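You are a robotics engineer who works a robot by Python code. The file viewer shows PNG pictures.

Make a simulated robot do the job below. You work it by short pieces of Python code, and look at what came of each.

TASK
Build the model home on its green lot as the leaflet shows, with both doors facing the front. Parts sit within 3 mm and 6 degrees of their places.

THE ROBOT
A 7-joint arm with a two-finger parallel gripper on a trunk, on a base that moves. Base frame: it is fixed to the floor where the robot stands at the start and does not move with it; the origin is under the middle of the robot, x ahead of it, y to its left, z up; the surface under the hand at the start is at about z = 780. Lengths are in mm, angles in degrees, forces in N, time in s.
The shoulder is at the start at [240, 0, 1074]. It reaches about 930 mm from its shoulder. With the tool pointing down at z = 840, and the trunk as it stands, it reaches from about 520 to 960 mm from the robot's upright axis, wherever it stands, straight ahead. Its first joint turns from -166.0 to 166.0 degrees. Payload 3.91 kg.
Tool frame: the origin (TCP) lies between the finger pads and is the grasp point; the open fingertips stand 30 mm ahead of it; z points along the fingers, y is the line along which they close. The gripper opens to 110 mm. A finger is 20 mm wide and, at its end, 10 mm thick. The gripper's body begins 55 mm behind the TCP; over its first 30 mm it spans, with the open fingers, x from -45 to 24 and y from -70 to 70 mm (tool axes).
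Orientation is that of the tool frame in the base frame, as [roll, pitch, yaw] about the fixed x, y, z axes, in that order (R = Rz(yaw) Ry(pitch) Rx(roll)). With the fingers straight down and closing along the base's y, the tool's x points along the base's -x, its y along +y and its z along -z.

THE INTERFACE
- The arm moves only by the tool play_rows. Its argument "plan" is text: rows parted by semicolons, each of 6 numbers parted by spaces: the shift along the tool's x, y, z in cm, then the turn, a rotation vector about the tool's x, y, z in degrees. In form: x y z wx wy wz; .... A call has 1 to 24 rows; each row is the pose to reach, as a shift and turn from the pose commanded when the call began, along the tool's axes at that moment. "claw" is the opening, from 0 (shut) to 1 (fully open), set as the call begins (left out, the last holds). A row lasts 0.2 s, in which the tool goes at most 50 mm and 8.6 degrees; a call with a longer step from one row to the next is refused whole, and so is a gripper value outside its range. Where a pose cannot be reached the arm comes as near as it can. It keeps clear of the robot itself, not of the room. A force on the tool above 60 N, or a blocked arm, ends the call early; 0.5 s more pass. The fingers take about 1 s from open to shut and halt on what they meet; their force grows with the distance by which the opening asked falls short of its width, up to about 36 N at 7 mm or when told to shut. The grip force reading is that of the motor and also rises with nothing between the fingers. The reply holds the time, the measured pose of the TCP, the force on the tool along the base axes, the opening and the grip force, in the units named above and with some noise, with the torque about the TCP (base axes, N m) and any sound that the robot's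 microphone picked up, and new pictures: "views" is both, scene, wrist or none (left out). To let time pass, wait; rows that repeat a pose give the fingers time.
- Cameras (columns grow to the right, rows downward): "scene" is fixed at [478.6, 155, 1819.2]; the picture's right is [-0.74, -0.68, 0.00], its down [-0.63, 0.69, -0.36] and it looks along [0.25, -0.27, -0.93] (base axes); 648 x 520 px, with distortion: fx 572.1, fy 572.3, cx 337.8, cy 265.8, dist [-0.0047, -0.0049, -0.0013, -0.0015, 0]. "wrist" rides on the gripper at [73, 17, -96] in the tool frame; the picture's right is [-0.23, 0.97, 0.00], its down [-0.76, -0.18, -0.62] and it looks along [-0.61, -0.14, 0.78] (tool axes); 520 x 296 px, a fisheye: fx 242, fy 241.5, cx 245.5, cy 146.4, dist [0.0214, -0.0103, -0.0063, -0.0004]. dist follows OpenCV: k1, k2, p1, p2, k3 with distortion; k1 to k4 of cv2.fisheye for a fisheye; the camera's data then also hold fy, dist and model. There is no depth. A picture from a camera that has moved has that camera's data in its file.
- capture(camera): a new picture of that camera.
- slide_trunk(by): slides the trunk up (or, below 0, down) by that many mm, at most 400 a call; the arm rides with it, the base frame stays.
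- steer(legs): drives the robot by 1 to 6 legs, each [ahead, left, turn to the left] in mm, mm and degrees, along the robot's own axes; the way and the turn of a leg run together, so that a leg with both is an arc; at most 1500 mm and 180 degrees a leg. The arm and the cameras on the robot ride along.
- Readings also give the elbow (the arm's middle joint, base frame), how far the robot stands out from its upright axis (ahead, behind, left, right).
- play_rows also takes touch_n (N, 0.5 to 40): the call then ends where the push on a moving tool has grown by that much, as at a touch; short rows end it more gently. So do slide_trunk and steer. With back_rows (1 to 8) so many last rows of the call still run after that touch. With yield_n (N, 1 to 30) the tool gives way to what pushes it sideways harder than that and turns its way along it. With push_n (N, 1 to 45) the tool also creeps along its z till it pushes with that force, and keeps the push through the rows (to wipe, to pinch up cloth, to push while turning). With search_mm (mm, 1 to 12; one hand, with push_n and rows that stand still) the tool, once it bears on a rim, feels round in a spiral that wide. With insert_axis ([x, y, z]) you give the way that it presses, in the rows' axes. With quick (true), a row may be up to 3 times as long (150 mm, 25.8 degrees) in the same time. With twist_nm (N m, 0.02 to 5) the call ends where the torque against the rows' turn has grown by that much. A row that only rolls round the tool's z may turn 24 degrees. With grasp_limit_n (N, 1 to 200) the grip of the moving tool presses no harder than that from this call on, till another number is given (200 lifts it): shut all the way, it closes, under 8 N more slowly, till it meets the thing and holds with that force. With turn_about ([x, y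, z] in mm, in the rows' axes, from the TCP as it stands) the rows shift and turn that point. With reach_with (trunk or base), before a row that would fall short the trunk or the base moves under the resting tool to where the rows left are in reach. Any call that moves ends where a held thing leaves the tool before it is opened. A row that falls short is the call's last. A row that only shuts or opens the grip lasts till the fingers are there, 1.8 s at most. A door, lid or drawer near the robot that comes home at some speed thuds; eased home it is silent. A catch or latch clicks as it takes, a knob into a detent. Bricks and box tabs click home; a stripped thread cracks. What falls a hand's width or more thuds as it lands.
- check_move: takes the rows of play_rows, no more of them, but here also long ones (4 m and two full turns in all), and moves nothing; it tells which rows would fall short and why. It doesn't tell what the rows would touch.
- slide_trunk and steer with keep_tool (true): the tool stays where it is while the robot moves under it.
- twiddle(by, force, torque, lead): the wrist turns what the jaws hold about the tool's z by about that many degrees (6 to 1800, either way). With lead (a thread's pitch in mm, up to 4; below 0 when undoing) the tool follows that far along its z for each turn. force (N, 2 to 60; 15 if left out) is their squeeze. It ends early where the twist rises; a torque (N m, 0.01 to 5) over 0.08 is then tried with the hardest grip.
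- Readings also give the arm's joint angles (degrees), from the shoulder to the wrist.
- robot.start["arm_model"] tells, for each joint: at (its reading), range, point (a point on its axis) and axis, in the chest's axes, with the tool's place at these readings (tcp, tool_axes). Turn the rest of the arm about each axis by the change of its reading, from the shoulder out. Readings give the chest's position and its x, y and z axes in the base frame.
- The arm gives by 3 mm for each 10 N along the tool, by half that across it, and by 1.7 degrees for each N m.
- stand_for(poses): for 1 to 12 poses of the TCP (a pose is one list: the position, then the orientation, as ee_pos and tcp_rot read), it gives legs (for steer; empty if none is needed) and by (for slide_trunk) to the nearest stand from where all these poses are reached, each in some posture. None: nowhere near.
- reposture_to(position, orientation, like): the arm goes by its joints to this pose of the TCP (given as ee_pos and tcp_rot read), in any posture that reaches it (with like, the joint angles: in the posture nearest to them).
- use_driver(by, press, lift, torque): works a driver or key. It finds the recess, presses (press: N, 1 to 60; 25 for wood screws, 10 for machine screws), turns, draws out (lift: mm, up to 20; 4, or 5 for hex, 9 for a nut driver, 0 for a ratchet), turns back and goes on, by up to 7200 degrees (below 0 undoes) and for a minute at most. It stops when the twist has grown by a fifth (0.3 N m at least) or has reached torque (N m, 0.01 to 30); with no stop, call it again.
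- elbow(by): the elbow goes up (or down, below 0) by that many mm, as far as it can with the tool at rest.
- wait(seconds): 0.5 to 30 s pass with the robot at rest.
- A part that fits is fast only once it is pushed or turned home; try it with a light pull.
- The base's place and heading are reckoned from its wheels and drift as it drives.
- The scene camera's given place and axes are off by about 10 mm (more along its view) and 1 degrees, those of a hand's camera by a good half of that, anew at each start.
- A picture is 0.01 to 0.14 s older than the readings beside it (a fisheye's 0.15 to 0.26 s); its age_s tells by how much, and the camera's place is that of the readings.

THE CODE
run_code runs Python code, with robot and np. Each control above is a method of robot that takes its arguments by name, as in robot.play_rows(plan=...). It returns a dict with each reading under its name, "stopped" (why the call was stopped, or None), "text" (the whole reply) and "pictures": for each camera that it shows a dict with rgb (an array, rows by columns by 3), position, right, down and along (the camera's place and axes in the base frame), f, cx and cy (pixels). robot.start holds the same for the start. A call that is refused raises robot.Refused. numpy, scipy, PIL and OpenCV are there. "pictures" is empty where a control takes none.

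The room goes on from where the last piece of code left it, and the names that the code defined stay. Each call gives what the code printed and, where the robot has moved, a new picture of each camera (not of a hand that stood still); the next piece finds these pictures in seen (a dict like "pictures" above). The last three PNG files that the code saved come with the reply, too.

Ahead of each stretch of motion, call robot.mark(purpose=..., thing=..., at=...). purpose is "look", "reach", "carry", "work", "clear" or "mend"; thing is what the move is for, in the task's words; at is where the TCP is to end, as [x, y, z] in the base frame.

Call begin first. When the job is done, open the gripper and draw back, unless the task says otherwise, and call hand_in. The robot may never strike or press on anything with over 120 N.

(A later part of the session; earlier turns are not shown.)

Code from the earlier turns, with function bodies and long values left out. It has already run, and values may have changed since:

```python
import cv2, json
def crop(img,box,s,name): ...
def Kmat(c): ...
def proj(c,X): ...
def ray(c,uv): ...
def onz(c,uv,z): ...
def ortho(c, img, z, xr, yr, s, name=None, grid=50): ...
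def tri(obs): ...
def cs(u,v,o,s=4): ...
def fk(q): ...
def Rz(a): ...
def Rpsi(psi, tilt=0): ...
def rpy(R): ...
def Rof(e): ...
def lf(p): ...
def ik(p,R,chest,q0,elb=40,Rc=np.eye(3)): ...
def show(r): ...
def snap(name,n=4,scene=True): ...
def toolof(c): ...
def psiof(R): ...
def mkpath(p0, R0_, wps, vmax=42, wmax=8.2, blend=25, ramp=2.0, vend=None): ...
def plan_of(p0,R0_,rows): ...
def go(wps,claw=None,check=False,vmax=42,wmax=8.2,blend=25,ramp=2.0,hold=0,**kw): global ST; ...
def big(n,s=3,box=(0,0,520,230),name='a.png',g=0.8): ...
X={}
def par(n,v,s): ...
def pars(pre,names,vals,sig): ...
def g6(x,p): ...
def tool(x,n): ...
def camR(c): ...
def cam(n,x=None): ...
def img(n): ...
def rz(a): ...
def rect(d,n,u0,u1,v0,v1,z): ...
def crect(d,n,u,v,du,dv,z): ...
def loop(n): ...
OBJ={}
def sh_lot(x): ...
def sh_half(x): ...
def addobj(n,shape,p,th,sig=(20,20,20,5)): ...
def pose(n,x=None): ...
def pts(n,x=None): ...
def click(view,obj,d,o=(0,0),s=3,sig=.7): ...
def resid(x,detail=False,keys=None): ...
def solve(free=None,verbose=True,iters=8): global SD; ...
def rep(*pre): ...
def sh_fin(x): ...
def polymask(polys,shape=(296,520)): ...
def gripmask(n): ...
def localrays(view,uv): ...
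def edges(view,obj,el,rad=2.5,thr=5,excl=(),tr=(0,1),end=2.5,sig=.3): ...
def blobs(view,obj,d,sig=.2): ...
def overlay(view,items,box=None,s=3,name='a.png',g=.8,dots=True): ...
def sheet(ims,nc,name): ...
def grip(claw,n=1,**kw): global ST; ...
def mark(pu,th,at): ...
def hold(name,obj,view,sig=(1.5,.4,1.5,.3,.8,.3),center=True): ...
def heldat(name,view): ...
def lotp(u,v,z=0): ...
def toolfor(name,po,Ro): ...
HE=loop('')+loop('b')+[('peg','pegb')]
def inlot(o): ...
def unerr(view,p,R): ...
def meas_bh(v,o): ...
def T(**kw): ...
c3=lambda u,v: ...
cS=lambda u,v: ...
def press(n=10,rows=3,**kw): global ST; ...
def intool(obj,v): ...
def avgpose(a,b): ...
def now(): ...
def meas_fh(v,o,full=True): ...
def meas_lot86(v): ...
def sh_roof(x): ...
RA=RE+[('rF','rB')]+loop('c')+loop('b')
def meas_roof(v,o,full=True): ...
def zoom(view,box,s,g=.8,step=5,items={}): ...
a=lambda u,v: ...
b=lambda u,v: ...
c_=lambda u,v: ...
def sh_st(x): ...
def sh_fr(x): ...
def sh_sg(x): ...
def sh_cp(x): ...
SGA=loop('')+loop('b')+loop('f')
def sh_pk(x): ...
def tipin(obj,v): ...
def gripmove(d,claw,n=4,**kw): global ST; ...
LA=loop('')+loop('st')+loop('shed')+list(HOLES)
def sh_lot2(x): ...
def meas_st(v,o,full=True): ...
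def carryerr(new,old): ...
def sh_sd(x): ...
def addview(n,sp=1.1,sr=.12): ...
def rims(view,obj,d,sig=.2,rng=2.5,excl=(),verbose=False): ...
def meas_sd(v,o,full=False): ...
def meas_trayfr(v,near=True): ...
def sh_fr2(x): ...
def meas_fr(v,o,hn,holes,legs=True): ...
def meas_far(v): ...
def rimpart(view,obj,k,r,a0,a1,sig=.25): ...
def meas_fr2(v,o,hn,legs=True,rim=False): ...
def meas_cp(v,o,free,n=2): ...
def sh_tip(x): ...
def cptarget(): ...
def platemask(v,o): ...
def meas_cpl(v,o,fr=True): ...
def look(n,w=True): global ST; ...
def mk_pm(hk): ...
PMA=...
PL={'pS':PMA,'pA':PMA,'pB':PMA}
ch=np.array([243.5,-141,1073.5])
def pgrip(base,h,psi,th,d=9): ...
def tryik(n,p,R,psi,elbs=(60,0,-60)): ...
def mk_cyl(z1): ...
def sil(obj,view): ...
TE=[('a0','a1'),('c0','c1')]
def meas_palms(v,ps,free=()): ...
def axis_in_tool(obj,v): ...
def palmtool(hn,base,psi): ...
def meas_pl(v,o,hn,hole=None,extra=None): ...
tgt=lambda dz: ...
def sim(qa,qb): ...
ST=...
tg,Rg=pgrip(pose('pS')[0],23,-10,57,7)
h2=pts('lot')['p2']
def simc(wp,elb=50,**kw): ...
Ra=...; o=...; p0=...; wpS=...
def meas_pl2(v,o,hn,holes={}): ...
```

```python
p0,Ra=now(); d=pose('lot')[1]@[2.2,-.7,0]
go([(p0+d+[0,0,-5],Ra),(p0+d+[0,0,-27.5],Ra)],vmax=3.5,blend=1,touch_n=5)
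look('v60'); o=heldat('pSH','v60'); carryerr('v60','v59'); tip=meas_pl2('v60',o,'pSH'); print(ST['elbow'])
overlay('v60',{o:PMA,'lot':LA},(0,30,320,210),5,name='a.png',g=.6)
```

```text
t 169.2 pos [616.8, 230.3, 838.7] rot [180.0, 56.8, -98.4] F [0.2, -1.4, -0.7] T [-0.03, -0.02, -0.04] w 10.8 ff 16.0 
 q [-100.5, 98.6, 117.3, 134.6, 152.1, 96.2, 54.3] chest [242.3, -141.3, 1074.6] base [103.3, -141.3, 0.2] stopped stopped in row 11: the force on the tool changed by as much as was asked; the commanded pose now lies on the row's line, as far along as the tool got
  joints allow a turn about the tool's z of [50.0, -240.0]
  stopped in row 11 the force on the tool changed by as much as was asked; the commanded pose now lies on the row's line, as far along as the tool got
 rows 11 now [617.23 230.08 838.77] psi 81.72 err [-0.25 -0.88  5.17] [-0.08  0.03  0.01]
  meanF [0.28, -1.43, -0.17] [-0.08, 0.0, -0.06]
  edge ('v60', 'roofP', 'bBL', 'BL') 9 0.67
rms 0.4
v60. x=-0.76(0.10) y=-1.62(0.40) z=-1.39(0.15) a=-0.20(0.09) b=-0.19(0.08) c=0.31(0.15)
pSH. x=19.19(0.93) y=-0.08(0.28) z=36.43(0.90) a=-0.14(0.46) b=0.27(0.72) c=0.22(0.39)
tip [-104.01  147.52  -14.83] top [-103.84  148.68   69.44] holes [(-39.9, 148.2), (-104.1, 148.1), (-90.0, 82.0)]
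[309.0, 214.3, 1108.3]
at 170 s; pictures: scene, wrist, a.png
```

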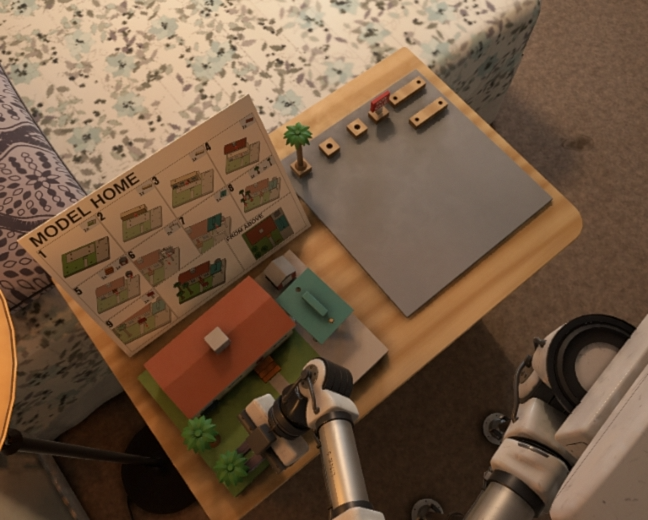

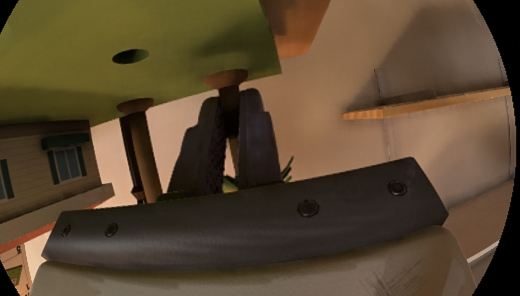

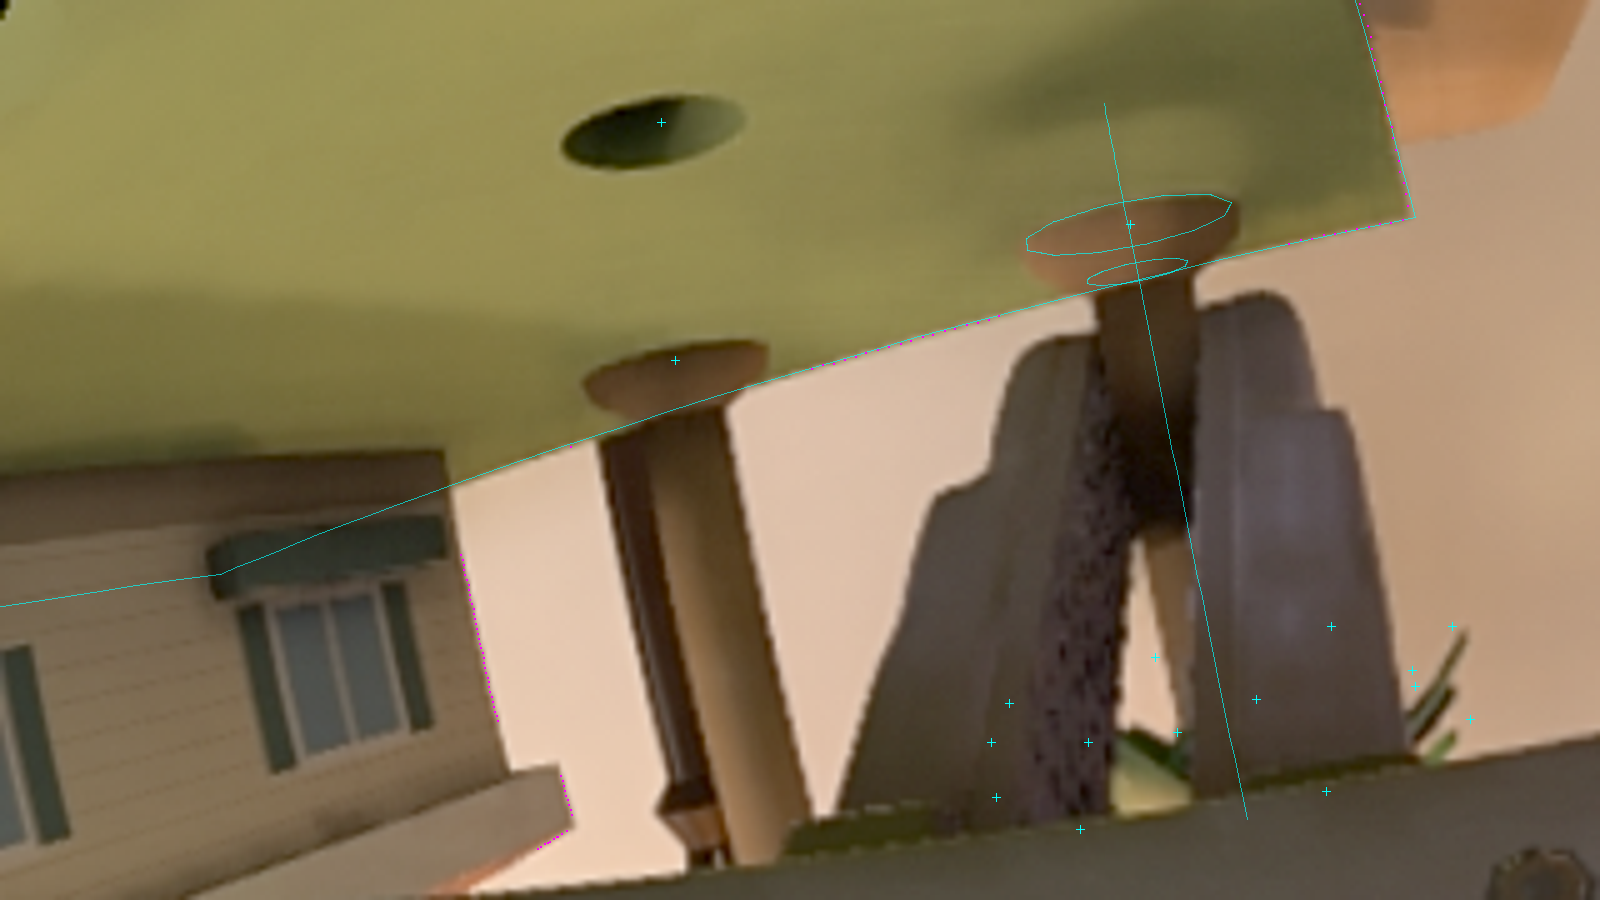

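```python
addobj('pSP','pmS',pts('lot')['p2'],0,(.5,.5,.2,20)); PL.pop('pS')
p0,Ra=now(); tg,Rg=pgrip(pose('pA')[0],50,8,50); hv=tg-Rg@[0,0,40]
wp=[(p0-Ra@[0,0,58]+[0,0,-3],Ra),(np.array([725,75,945.]),Rpsi(60,54)),(np.array([810,-90,942.]),Rpsi(30,51)),(hv-Rg@[0,0,38],Rg),(hv,Rg)]
simc(wp,blend=20,vmax=38,ramp=3); go(wp,check=True)
```

```text
[616. 225. 842.] cam [577. 105. 838.] [-100.  101.  118.  135.  151.   96.   52.] 0.0
[614. 209. 851.] cam [574.  89. 847.] [-99. 100. 116. 138. 149.  99.  52.] 0.0
[614. 184. 867.] cam [574.  64. 863.] [-98. 100. 113. 141. 147. 104.  51.] 0.0
[634. 160. 884.] cam [585.  43. 881.] [-96. 100. 109. 143. 145. 105.  54.] 0.0
[658. 137. 900.] cam [600.  25. 898.] [-93.  99. 105. 143. 143. 105.  57.] 0.0
[683. 115. 916.] cam [615.   7. 916.] [-90.  99. 101. 143. 140. 106.  60.] 0.0
[707.  92. 933.] cam [631. -10. 934.] [-86.  99.  97. 142. 138. 106.  63.] 0.0
[729.  66. 944.] cam [645. -29. 946.] [-83.  98.  95. 141. 137. 105.  66.] 0.0
[746.  34. 944.] cam [653. -52. 948.] [-78.  98.  94. 141. 136. 104.  67.] 0.0
[763.   1. 944.] cam [661. -75. 948.] [-74.  98.  94. 141. 136. 102.  69.] 0.0
[780. -32. 943.] cam [671. -97. 949.] [-70.  98.  94. 140. 136. 100.  71.] 0.0
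[797. -65. 942.] cam [ 682. -118.  950.] [-66.  98.  94. 138. 136.  97.  73.] 0.0
[814. -98. 940.] cam [ 694. -139.  949.] [-62.  98.  94. 136. 137.  94.  75.] 0.0
[ 828. -132.  935.] cam [ 706. -163.  944.] [-57.  98.  95. 134. 137.  92.  76.] 0.0
[ 843. -166.  929.] cam [ 718. -187.  938.] [-53.  99.  96. 132. 138.  89.  77.] 0.0
[ 857. -199.  924.] cam [ 731. -210.  933.] [-48.  99.  97. 129. 138.  86.  78.] 0.0
[ 872. -233.  918.] cam [ 745. -233.  928.] [-44.  99.  99. 125. 138.  83.  80.] 0.0
[ 889. -247.  906.] cam [ 763. -243.  917.] [-41.  99. 101. 122. 139.  79.  81.] 0.0
[ 903. -246.  895.] cam [ 777. -241.  905.] [-40.  99. 103. 119. 140.  77.  81.] 0.0
[ 907. -245.  891.] cam [ 781. -240.  901.] [-40.  99. 104. 118. 140.  76.  80.] 0.0
18 every row is in reach
at 170 s; pictures: scene, wrist
```

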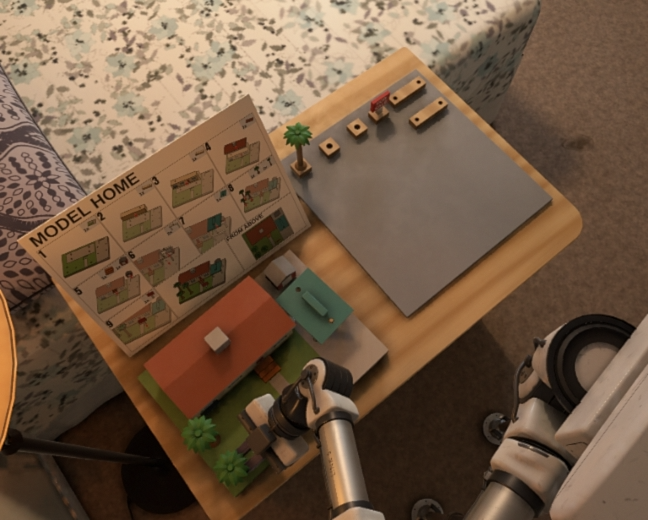

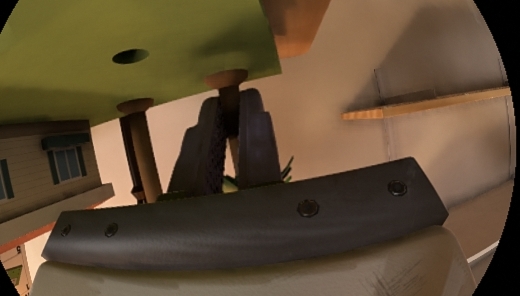

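```python
print(now())
print(wp); print(tg)
```

```text
(array([617.12, 230.19, 838.76]), array([[-0.08, -0.99,  0.12],
       [-0.54,  0.14,  0.83],
       [-0.84,  0.  , -0.55]]))
[(array([610.15, 182.22, 867.61]), array([[-0.08, -0.99,  0.12],
       [-0.54,  0.14,  0.83],
       [-0.84,  0.  , -0.55]])), (array([725.,  75., 945.]), array([[-0.29, -0.87,  0.4 ],
       [-0.51,  0.5 ,  0.7 ],
       [-0.81,  0.  , -0.59]])), (array([810., -90., 942.]), array([[-0.55, -0.5 ,  0.67],
       [-0.31,  0.87,  0.39],
       [-0.78,  0.  , -0.63]])), (array([ 878.67, -248.98,  915.14]), array([[-0.64, -0.14,  0.76],
       [-0.09,  0.99,  0.11],
       [-0.77,  0.  , -0.64]])), (array([ 907.5 , -244.93,  890.72]), array([[-0.64, -0.14,  0.76],
       [-0.09,  0.99,  0.11],
       [-0.77,  0.  , -0.64]]))]
[ 937.84 -240.67  865.  ]
at 170 s; pictures: none, as the robot has not moved
```

```python
mark('clear','short palm',wp[0][0])
grip(27/110)
mark('reach','second tall palm',tg)
go(wp,blend=20,vmax=38,ramp=3,claw=32/110)
look('v61'); meas_palms('v61',['pA'])
```

```text
t 170.2 pos [614.7, 231.6, 839.4] rot [180.0, 56.7, -98.3] F [0.1, -0.2, -0.9] T [0.02, 0.01, -0.02] w 26.9 ff 0.1 
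 q [-100.7, 98.7, 117.2, 134.7, 152.1, 95.9, 54.3] chest [242.3, -141.1, 1074.7] base [103.3, -141.3, 0.2] stopped None
  mean force [0.39, -1.09, -0.31]
  joints allow a turn about the tool's z of [50.0, -240.0]
t 174.7 pos [910.1, -245.6, 888.5] rot [179.6, 49.6, -172.0] F [-0.8, 0.2, 0.6] T [0.03, 0.01, -0.02] w 31.9 ff 0.0 
 q [-38.8, 101.3, 105.3, 117.7, 138.9, 74.5, 78.8] chest [242.3, -141.2, 1074.3] base [103.3, -141.3, 0.2] stopped None
  joints allow a turn about the tool's z of [110.0, -290.0]
 rows 20 now [ 909.55 -246.36  888.99] psi 8.31 err [ 2.05 -1.42 -1.73] [0.2  0.29 0.31]
  meanF [-0.24, 0.09, 0.02] [-0.02, 0.01, 0.02]
rms 0.18
v61. x=-0.70(0.92) y=1.27(0.21) z=-0.51(0.62) a=0.00(0.10) b=0.01(0.12) c=0.02(0.23)
at 175 s; pictures: scene, wrist
```

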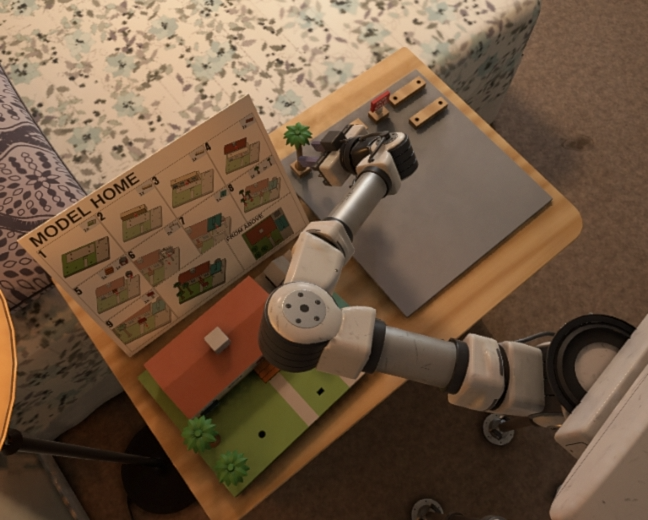

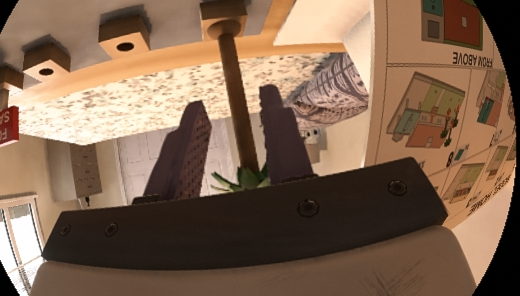

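```python
axis_in_tool('pA','v61')
print(unerr('v61',tg,Rg))
overlay('v61',{'pA':PMA,'sign':SGA},(0,0,520,296),2,'o.png',1)
```

```text
crosses x=0 at [ 0.   -0.29 60.08] h 48.6 axis [-0.76  0.   -0.65]
(array([ 938.54, -241.94,  865.52]), array([[-0.64, -0.14,  0.76],
       [-0.09,  0.99,  0.11],
       [-0.77, -0.  , -0.64]]))
at 175 s; pictures: o.png
```

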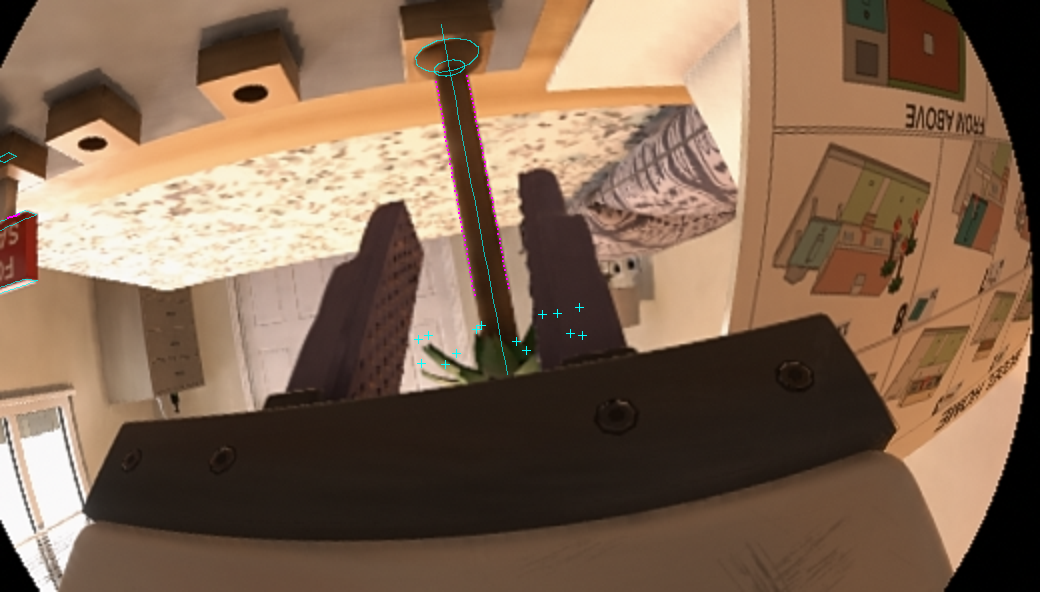

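```python
go([unerr('v61',tg,Rg)],vmax=14)
look('v62'); meas_palms('v62',['pA']); axis_in_tool('pA','v62')
overlay('v62',{'pA':PMA,'sign':SGA},(0,0,520,296),2,'o.png',1)
```

```text
t 176.6 pos [939.4, -240.7, 866.2] rot [-179.7, 50.0, -172.0] F [-0.1, -0.8, 0.0] T [0.01, -0.03, -0.01] w 31.9 ff 0.1 
 q [-37.6, 98.8, 107.9, 111.9, 141.6, 70.0, 80.2] chest [242.4, -141.2, 1074.3] base [103.3, -141.3, 0.2] stopped None
  joints allow a turn about the tool's z of [110.0, -290.0]
 rows 5 now [ 939.26 -240.83  866.29] psi 7.78 err [0.72 1.11 0.77] [-0.2  -0.05 -0.2 ]
  meanF [0.29, 0.21, -0.34] [0.02, -0.02, 0.01]
rms 0.12
v62. x=-0.28(0.87) y=0.55(0.10) z=-0.00(1.10) a=0.00(0.10) b=0.00(0.12) c=0.01(0.25)
crosses x=0 at [ 0.   -0.3  20.68] h 52.3 axis [-0.77 -0.   -0.64]
at 177 s; pictures: scene, wrist, o.png
```

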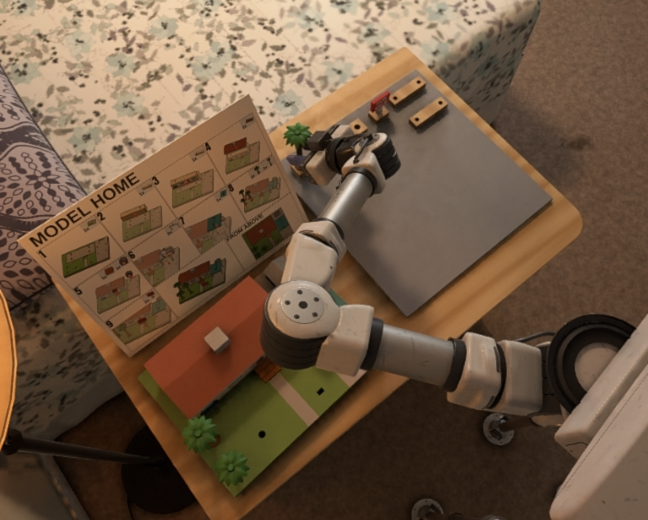

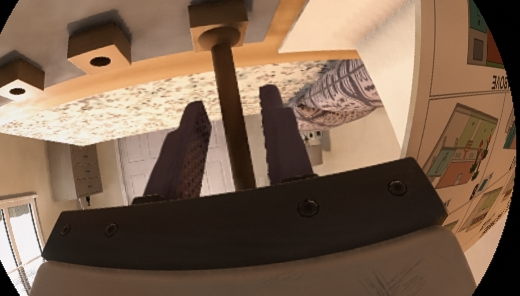

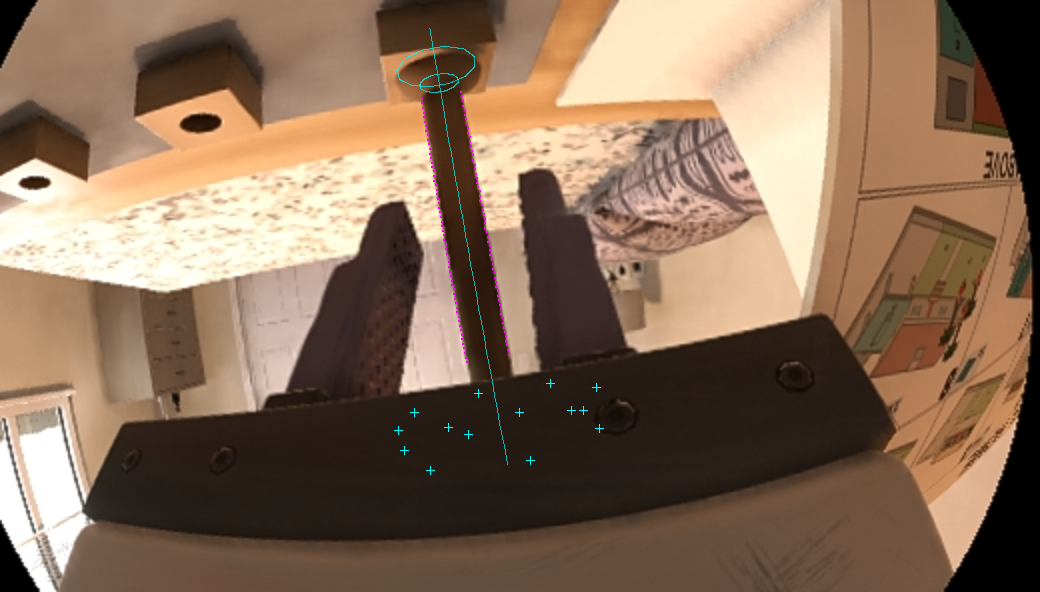

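```python
hold('pAH','pA','v62',sig=(1,.3,1,.5,1.2,.5))
grip(0,grasp_limit_n=18)
p0,Ra=now()
h3=pts('lot')['p3']; print(h3)
wp=[(p0+[0,0,45],Ra),palmtool('pAH',[885,-232,885],14),palmtool('pAH',[790,-70,925],38),palmtool('pAH',[690,90,925],66),palmtool('pAH',h3+[3,-15,85],83),palmtool('pAH',h3+[0,0,27],85)]
simc(wp,blend=20,vmax=38,ramp=3)
for k in('pBP','pSP'): print(pose(k)[0])
```

```text
t 178.5 pos [939.1, -240.8, 866.3] rot [180.0, 50.6, -172.3] F [0.3, -0.3, 0.5] T [0.0, -0.01, -0.02] w 11.0 ff 15.8 
 q [-37.5, 98.9, 108.1, 112.0, 142.2, 70.4, 79.9] chest [242.3, -141.2, 1074.3] base [103.3, -141.3, 0.2] stopped None
  mean force [0.15, 0.2, -0.02]
  joints allow a turn about the tool's z of [110.0, -290.0]
[629.54 181.74 801.1 ]
[ 939. -241.  872.] cam [ 812. -236.  881.] [-38. 100. 108. 112. 141.  70.  80.] 0.0
[ 939. -241.  890.] cam [ 812. -236.  899.] [-39.  99. 105. 113. 140.  72.  83.] 0.0
[ 929. -240.  915.] cam [ 803. -237.  924.] [-40.  99. 100. 115. 138.  76.  85.] 0.0
[ 899. -238.  934.] cam [ 773. -241.  944.] [-42.  99.  96. 120. 136.  83.  83.] 0.0
[ 870. -231.  950.] cam [ 744. -240.  960.] [-43.  98.  93. 125. 135.  89.  81.] 0.0
[ 851. -204.  959.] cam [ 726. -223.  969.] [-47.  98.  91. 128. 133.  94.  79.] 0.0
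[ 833. -173.  967.] cam [ 710. -203.  977.] [-51.  98.  89. 132. 132.  98.  77.] 0.0
[ 815. -143.  974.] cam [ 695. -182.  985.] [-55.  98.  87. 135. 131. 101.  76.] 0.0
[ 797. -112.  982.] cam [ 680. -162.  993.] [-59.  98.  85. 137. 129. 104.  74.] 0.0
[779. -82. 989.] cam [ 667. -140. 1000.] [-64.  97.  83. 139. 128. 107.  73.] 0.0
[760. -51. 991.] cam [ 654. -120. 1001.] [-68.  97.  83. 141. 126. 109.  71.] 0.0
[741. -20. 991.] cam [ 643.  -99. 1001.] [-73.  97.  82. 142. 126. 111.  69.] 0.0
[723.  11. 991.] cam [ 632.  -77. 1001.] [-77.  97.  82. 143. 125. 112.  68.] 0.0
[704.  42. 991.] cam [ 622.  -55. 1001.] [-82.  97.  82. 144. 124. 113.  67.] 0.0
[685.  73. 989.] cam [ 614.  -32. 1000.] [-87.  97.  82. 144. 124. 113.  66.] 0.0
[666. 101. 978.] cam [606. -11. 988.] [-91.  97.  85. 144. 125. 113.  64.] 0.0
[647. 128. 964.] cam [599.  11. 974.] [-95.  98.  88. 143. 126. 113.  61.] 0.0
[632. 151. 945.] cam [595.  30. 955.] [-98.  98.  92. 142. 128. 112.  58.] 0.0
[629. 160. 917.] cam [595.  38. 927.] [-98.  99.  98. 141. 131. 109.  56.] 0.0
[628. 164. 900.] cam [595.  43. 910.] [-97.  99. 102. 140. 133. 107.  54.] 0.0
[628. 166. 894.] cam [595.  44. 904.] [-97.  99. 103. 140. 133. 106.  53.] 0.0
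[683.28 244.92 801.1 ]
[619.16 248.51 801.1 ]
at 179 s; pictures: scene, wrist
```

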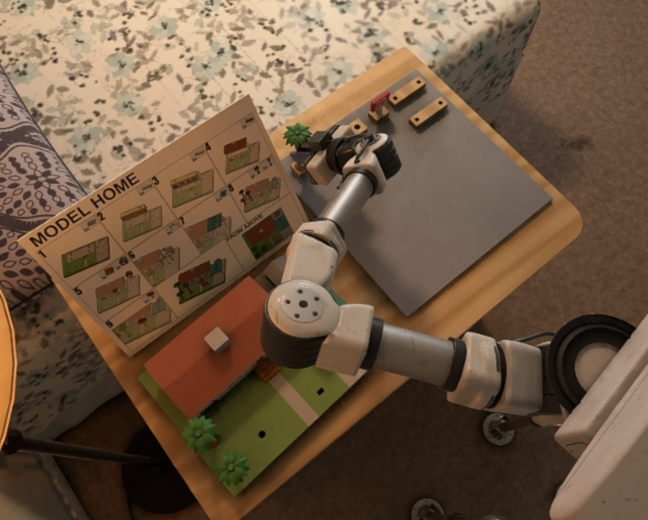

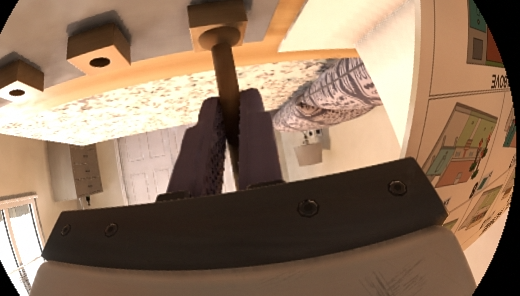

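```python
wp=[(p0+[0,0,48],Ra),palmtool('pAH',[885,-232,880],14),palmtool('pAH',[800,-70,910],38),palmtool('pAH',[703,92,910],66),palmtool('pAH',h3+[6,-10,75],83),palmtool('pAH',h3+[0,0,27],85)]
simc(wp,blend=20,vmax=38,ramp=3)
mark('carry','second tall palm',palmtool('pAH',h3,85)[0])
go(wp,blend=20,vmax=38,ramp=3)
look('v63'); o=heldat('pAH','v63')
overlay('v63',{o:PMA,'lot':LA,'roofP':RA},(0,0,520,296),2,'o.png',1)
```

```text
[ 939. -241.  872.] cam [ 812. -236.  882.] [-38. 100. 108. 112. 141.  70.  80.] 0.0
[ 939. -241.  891.] cam [ 812. -236.  900.] [-39.  99. 104. 113. 140.  72.  83.] 0.0
[ 930. -240.  917.] cam [ 803. -237.  926.] [-40.  99. 100. 115. 138.  76.  85.] 0.0
[ 897. -238.  933.] cam [ 770. -241.  943.] [-42.  99.  96. 120. 136.  83.  83.] 0.0
[ 867. -228.  946.] cam [ 741. -239.  957.] [-44.  98.  94. 125. 135.  90.  80.] 0.0
[ 849. -196.  953.] cam [ 724. -218.  964.] [-47.  98.  92. 129. 134.  94.  78.] 0.0
[ 832. -163.  960.] cam [ 710. -196.  970.] [-52.  98.  90. 132. 133.  98.  76.] 0.0
[ 814. -131.  966.] cam [ 696. -174.  976.] [-56.  98.  89. 135. 131. 101.  74.] 0.0
[797. -98. 972.] cam [ 683. -152.  983.] [-61.  98.  87. 137. 130. 104.  73.] 0.0
[779. -65. 976.] cam [ 670. -129.  986.] [-65.  98.  86. 139. 129. 106.  71.] 0.0
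[760. -32. 976.] cam [ 658. -107.  986.] [-70.  98.  86. 140. 128. 108.  69.] 0.0
[741.   0. 976.] cam [648. -85. 986.] [-75.  98.  86. 142. 127. 110.  68.] 0.0
[722.  33. 976.] cam [638. -61. 986.] [-79.  98.  86. 142. 127. 111.  67.] 0.0
[704.  65. 975.] cam [629. -37. 986.] [-84.  98.  86. 142. 126. 111.  66.] 0.0
[683.  95. 968.] cam [619. -14. 978.] [-89.  98.  87. 142. 127. 112.  64.] 0.0
[660. 123. 956.] cam [608.   8. 966.] [-93.  98.  90. 142. 128. 111.  61.] 0.0
[639. 150. 943.] cam [599.  30. 953.] [-97.  98.  93. 141. 128. 111.  59.] 0.0
[631. 161. 918.] cam [596.  39. 928.] [-98.  99.  98. 141. 131. 108.  56.] 0.0
[629. 165. 900.] cam [596.  43. 910.] [-97.  99. 102. 140. 133. 107.  54.] 0.0
[628. 166. 894.] cam [595.  44. 904.] [-97.  99. 103. 140. 133. 106.  53.] 0.0
t 182.9 pos [628.2, 163.6, 892.6] rot [179.7, 49.6, -95.3] F [0.3, -1.4, -0.4] T [0.0, -0.01, -0.01] w 11.0 ff 15.9 
 q [-94.5, 106.5, 106.5, 139.9, 129.0, 100.3, 47.5] chest [242.3, -141.1, 1074.7] base [103.3, -141.3, 0.2] stopped None
  joints allow a turn about the tool's z of [30.0, -230.0]
 rows 20 now [628.81 163.49 892.22] psi 84.93 err [ 0.65 -2.48 -1.47] [-0.4   0.2  -0.07]
  meanF [0.19, 0.26, -0.45] [0.01, 0.06, 0.0]
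at 183 s; pictures: scene, wrist, o.png
```

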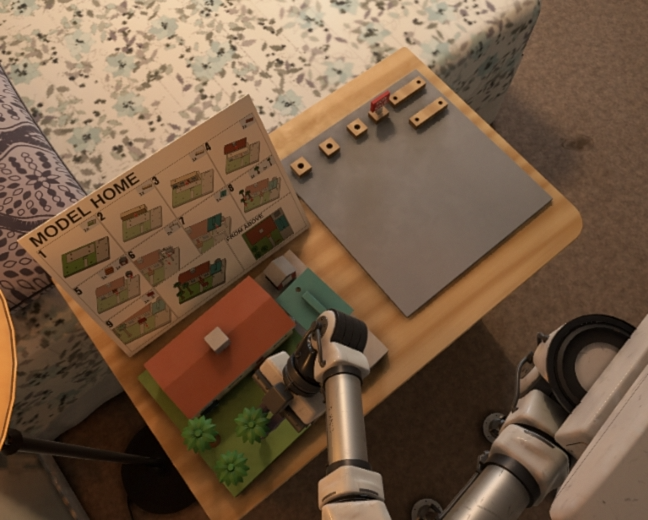

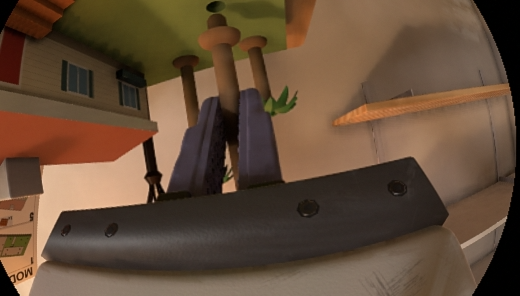

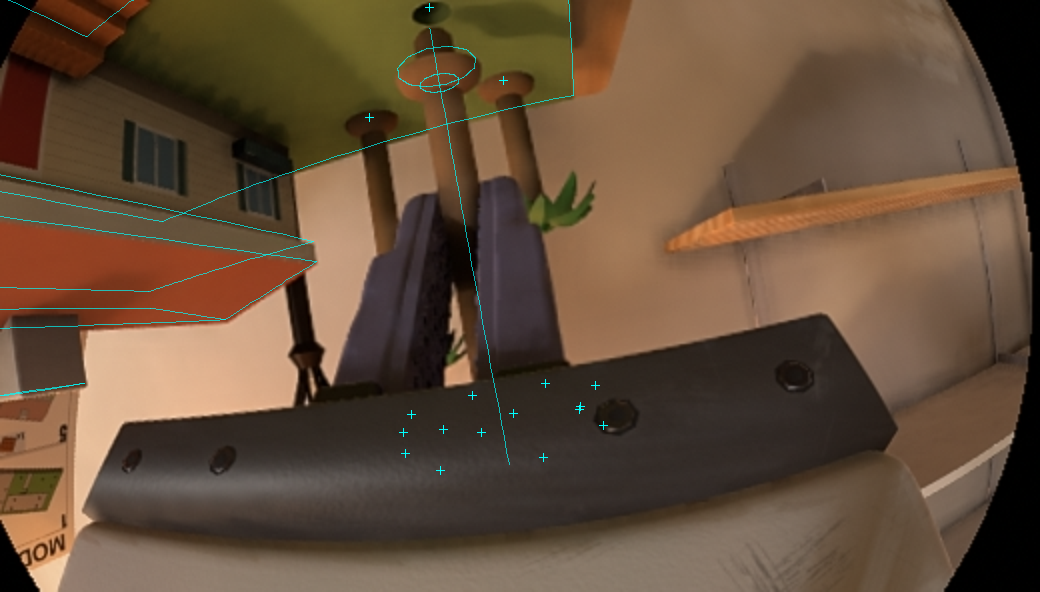

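```python
tip=meas_pl2('v63',o,'pAH',{})
overlay('v63',{o:PMA,'lot':LA,'roofP':RA,'pBP':PMA,'pSP':PMA},(140,0,320,120),6,'o.png',1)
```

```text
  edge ('v63', 'roofP', 'bBL', 'BL') 6 0.56
  edge ('v63', 'fhP', 'bBL', 'BL') 14 -0.54
rms 0.25
v63. x=-0.46(0.31) y=-1.14(0.45) z=-1.01(0.14) a=-0.11(0.08) b=-0.00(0.08) c=0.07(0.16)
pAH. x=40.38(0.92) y=0.09(0.18) z=53.93(0.88) a=0.08(0.44) b=-0.22(1.11) c=-0.10(0.42)
tip [-89.9   77.11   9.59] top [-89.82  77.83 141.72] holes [(-39.9, 148.2), (-104.1, 148.1), (-90.0, 82.0)]
at 183 s; pictures: o.png
```

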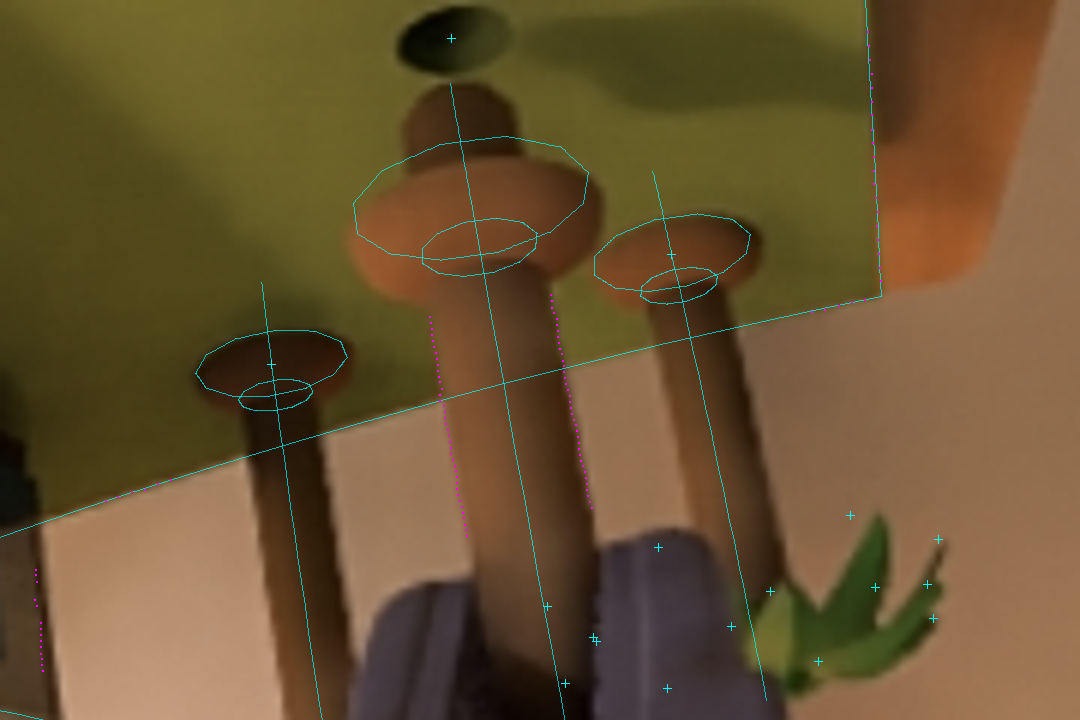

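```python
tip=meas_pl2('v63',o,'pAH',{'p3':(0,359)})
rep('pBH.','pSH.')
overlay('v63',{o:PMA,'lot':LA,'roofP':RA,'pBP':PMA,'pSP':PMA},(140,0,320,120),6,'o.png',1)
```

```text
rms 0.21
v63. x=-0.21(0.26) y=-1.17(0.36) z=-1.16(0.13) a=-0.10(0.07) b=0.00(0.08) c=0.32(0.13)
pAH. x=40.38(0.92) y=0.09(0.18) z=53.93(0.88) a=0.08(0.44) b=-0.22(1.11) c=-0.10(0.42)
tip [-89.72  77.12   9.44] top [-89.63  77.82 141.57] holes [(-39.9, 148.2), (-104.1, 148.1), (-90.0, 82.0)]
pBH. x=39.78(0.00) y=0.09(0.00) z=54.93(0.00) a=-0.08(0.00) b=0.43(0.00) c=0.10(0.00)
pSH. x=19.19(0.00) y=-0.08(0.00) z=36.43(0.00) a=-0.14(0.00) b=0.27(0.00) c=0.22(0.00)
at 183 s; pictures: o.png
```

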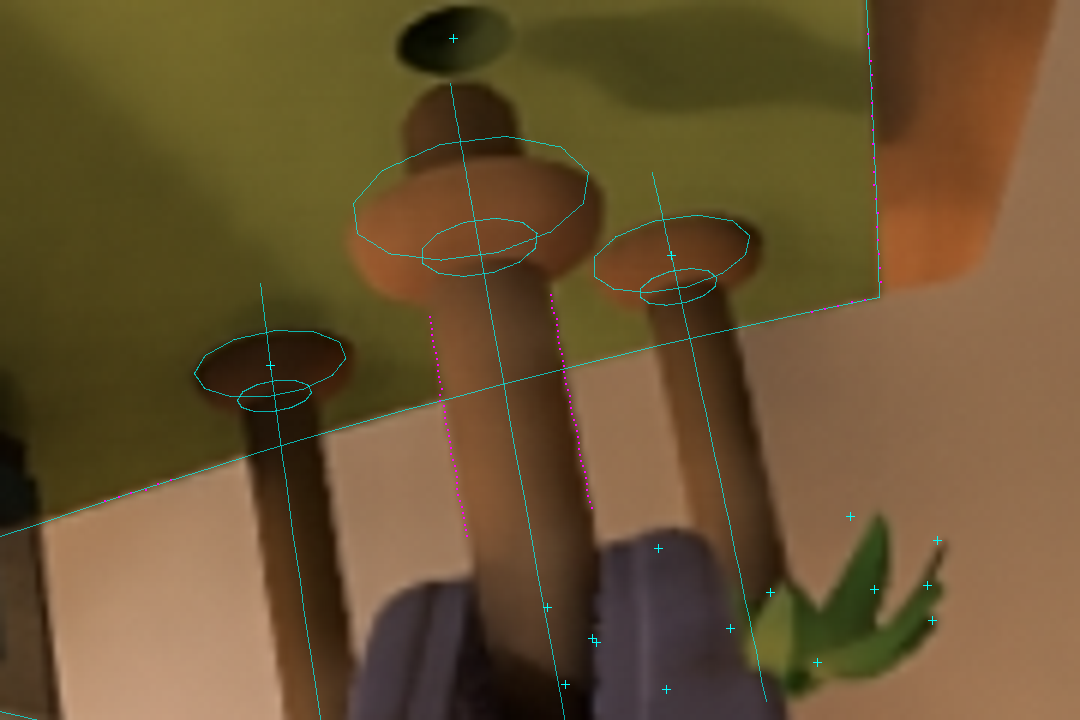

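```python
p0,Ra=now(); Q=pose('lot')[1]; d=Q@[-0.3,4.7,0]
go([(p0+d+[0,0,-5],Ra),(p0+d+[0,0,-26],Ra)],vmax=3.5,blend=1.5,touch_n=5)
look('v64'); carryerr('v64','v63'); o=heldat('pAH','v64'); tip=meas_pl2('v64',o,'pAH',{})
overlay('v64',{o:PMA,'lot':LA,'roofP':RA,'pBP':PMA,'pSP':PMA},(140,0,320,120),6,'o.png',1)
```

```text
t 185.3 pos [630.2, 171.3, 882.2] rot [179.7, 49.9, -95.3] F [0.4, -0.2, -0.2] T [0.02, 0.03, -0.01] w 11.0 ff 15.4 
 q [-94.3, 106.0, 108.7, 138.9, 131.1, 99.2, 47.4] chest [242.3, -141.2, 1074.6] base [103.3, -141.3, 0.2] stopped stopped in row 7: the force on the tool changed by as much as was asked; the commanded pose now lies on the row's line, as far along as the tool got
  joints allow a turn about the tool's z of [30.0, -230.0]
  stopped in row 7 the force on the tool changed by as much as was asked; the commanded pose now lies on the row's line, as far along as the tool got
 rows 10 now [630.16 171.09 881.62] psi 84.91 err [ 1.46  3.05 15.19] [ 0.33 -0.06  0.09]
  meanF [-0.13, -0.05, 0.08] [-0.01, 0.02, 0.03]
  edge ('v64', 'roofP', 'bBL', 'BL') 6 0.53
  edge ('v64', 'fhP', 'bBL', 'BL') 14 -1.16
rms 0.25
v64. x=-1.16(0.27) y=-2.02(0.47) z=-1.35(0.13) a=-0.12(0.07) b=0.01(0.08) c=0.18(0.16)
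pAH. x=40.50(0.89) y=0.14(0.16) z=53.79(0.84) a=0.08(0.43) b=-0.37(1.07) c=-0.10(0.40)
tip [-89.44  84.41  -1.48] top [-89.41  84.11 130.65] holes [(-39.9, 148.2), (-104.1, 148.1), (-90.0, 82.0)]
at 186 s; pictures: scene, wrist, o.png
```

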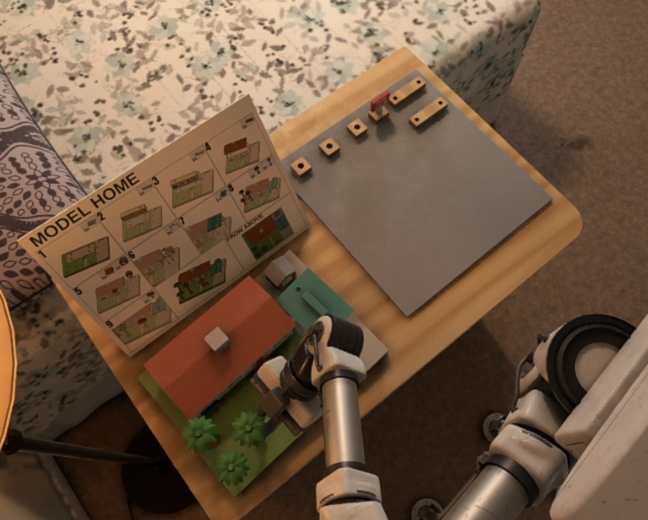

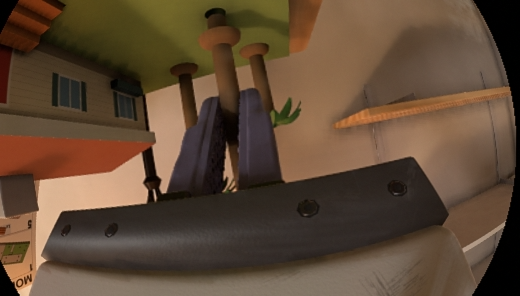

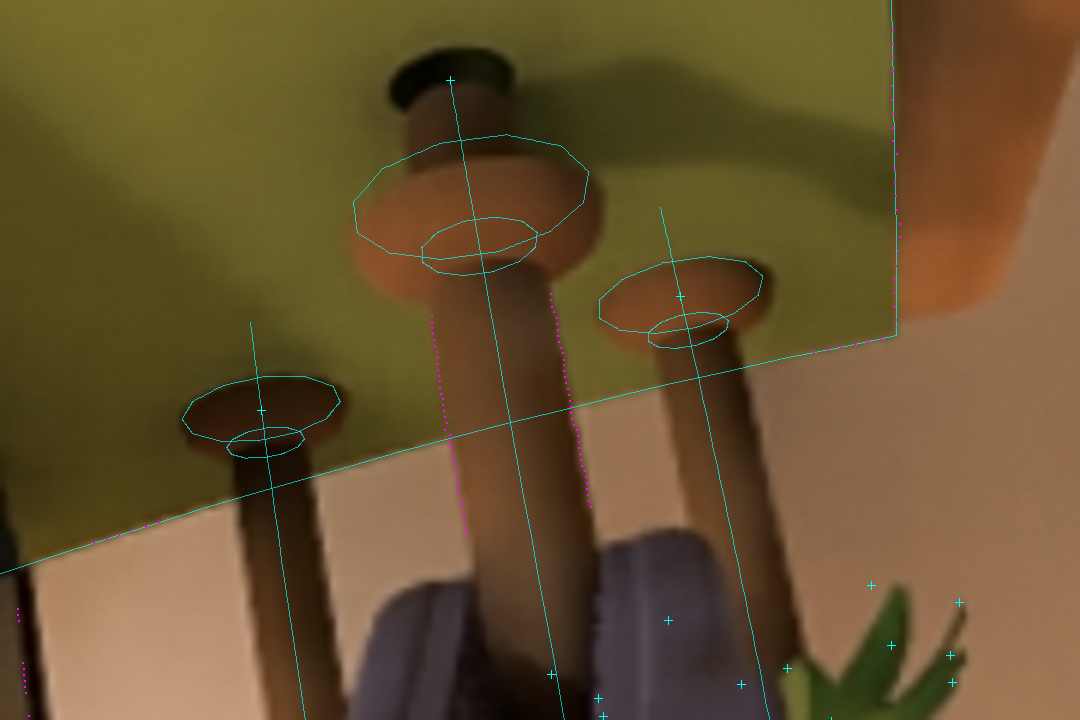

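```python
p0,Ra=now(); d=Q@[-0.2,-2.4,0]
go([(p0+d+[0,0,-0.7],Ra),(p0+d+[0,0,-15.5],Ra)],vmax=3,blend=0.7,touch_n=6)
look('v65'); carryerr('v65','v64'); o=heldat('pAH','v65'); tip=meas_pl2('v65',o,'pAH',{})
overlay('v65',{o:PMA,'lot':LA,'roofP':RA,'pBP':PMA,'pSP':PMA},(140,0,320,120),6,'o.png',1)
```

```text
t 187.1 pos [628.5, 168.8, 880.5] rot [179.7, 49.9, -95.3] F [0.5, 0.4, -0.1] T [0.01, -0.01, -0.02] w 11.0 ff 15.3 
 q [-94.2, 106.1, 108.8, 139.2, 131.1, 99.4, 47.1] chest [242.2, -141.2, 1074.6] base [103.3, -141.3, 0.2] stopped stopped in row 4: the force on the tool changed by as much as was asked; the commanded pose now lies on the row's line, as far along as the tool got
  joints allow a turn about the tool's z of [30.0, -230.0]
  stopped in row 4 the force on the tool changed by as much as was asked; the commanded pose now lies on the row's line, as far along as the tool got
 rows 8 now [628.78 168.79 881.61] psi 84.90 err [-1.25 -0.01 15.48] [ 0.04 -0.01 -0.01]
  meanF [0.08, -0.09, 0.26] [-0.01, 0.03, 0.02]
  edge ('v65', 'roofP', 'bBL', 'BL') 6 0.65
  edge ('v65', 'fhP', 'bBL', 'BL') 23 -0.92
rms 0.23
v65. x=-0.65(0.26) y=-2.20(0.50) z=-1.06(0.13) a=-0.14(0.07) b=-0.01(0.08) c=0.14(0.16)
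pAH. x=40.56(0.87) y=0.17(0.14) z=53.72(0.82) a=0.08(0.42) b=-0.46(1.05) c=-0.09(0.39)
tip [-90.53  81.4   -1.45] top [-90.57  80.87 130.68] holes [(-39.9, 148.2), (-104.1, 148.1), (-90.0, 82.0)]
at 188 s; pictures: scene, wrist, o.png
```

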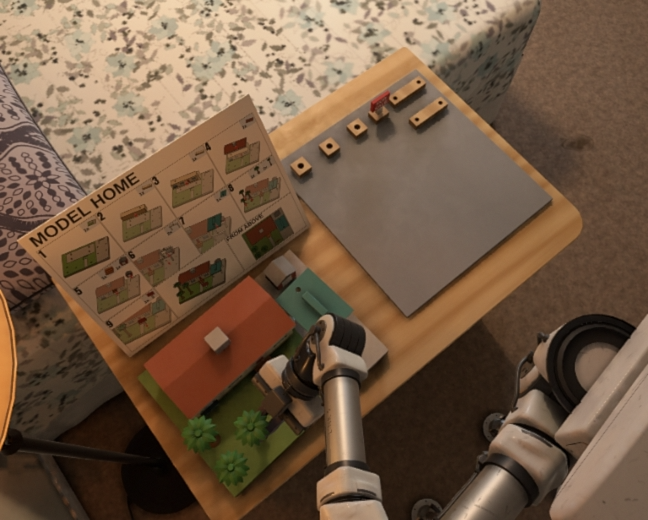

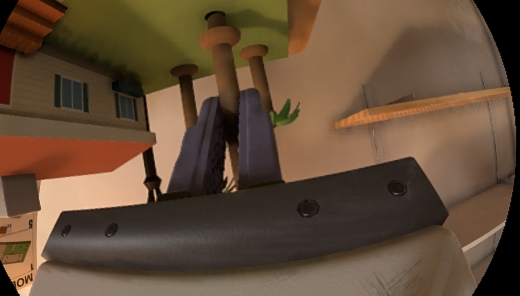

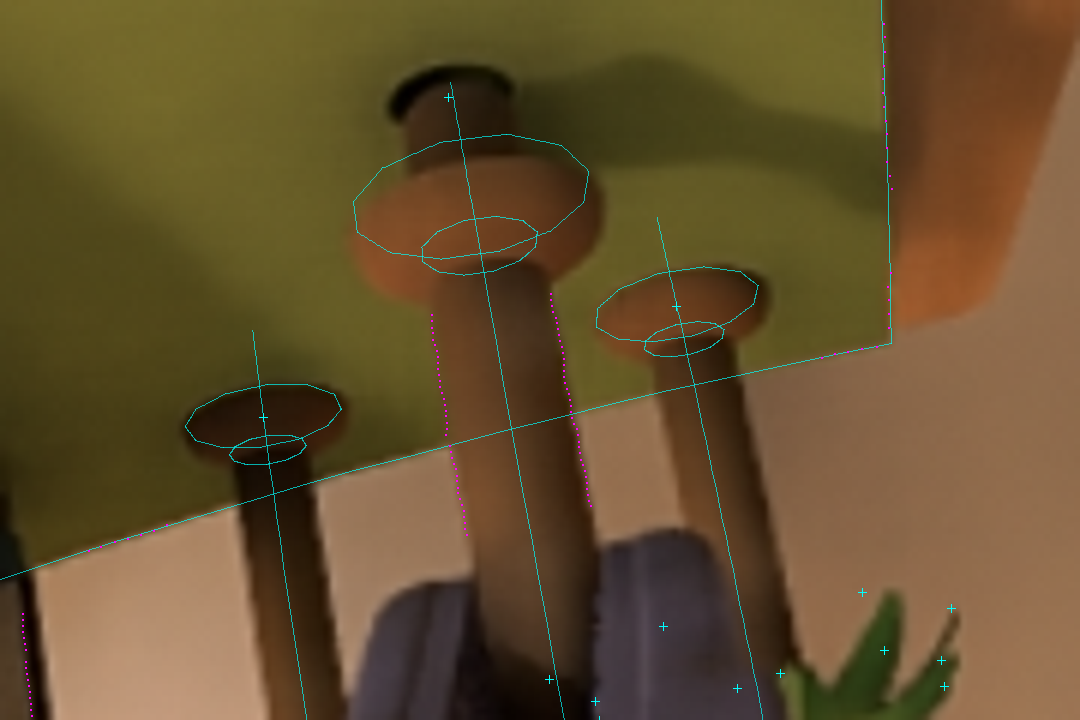

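```python
from PIL import Image
def crop(v,box,s=14,g=0.6):
    I=img(v).astype(float)/255; I=(I**g*255).clip(0,255).astype(np.uint8)
    x0,y0,x1,y1=box
    return cv2.resize(I[y0:y1,x0:x1],None,fx=s,fy=s,interpolation=cv2.INTER_CUBIC)
box=(196,0,240,36); s=12
ims=[]
for v in('v63','v64','v65'):
    J=crop(v,box,s).copy(); c=cam(v); an=np.radians(np.arange(0,361,10)); D=np.c_[np.cos(an),np.sin(an),0*an]
    oo=heldat('pAH',v); P_=pts(oo)
    for C,r,col in[(pts('lot')['p3'],6.75,(0,255,255)),(P_['tip']+[0,0,1.45],6,(255,0,255))]:
        q=(proj(c,C+D*r)-box[:2]+.5)*s-.5
        for a in q: cv2.circle(J,tuple(a.round().astype(int)),1,col,-1)
    ims.append(J)
Image.fromarray(np.vstack([np.hstack(ims),np.hstack([crop(v,box,s) for v in('v63','v64','v65')])])).save('o.png')
print(OBJ['pAH']['shape'](X) if callable(OBJ['pAH']['shape']) else None)
```

```text
None
at 188 s; pictures: o.png
```

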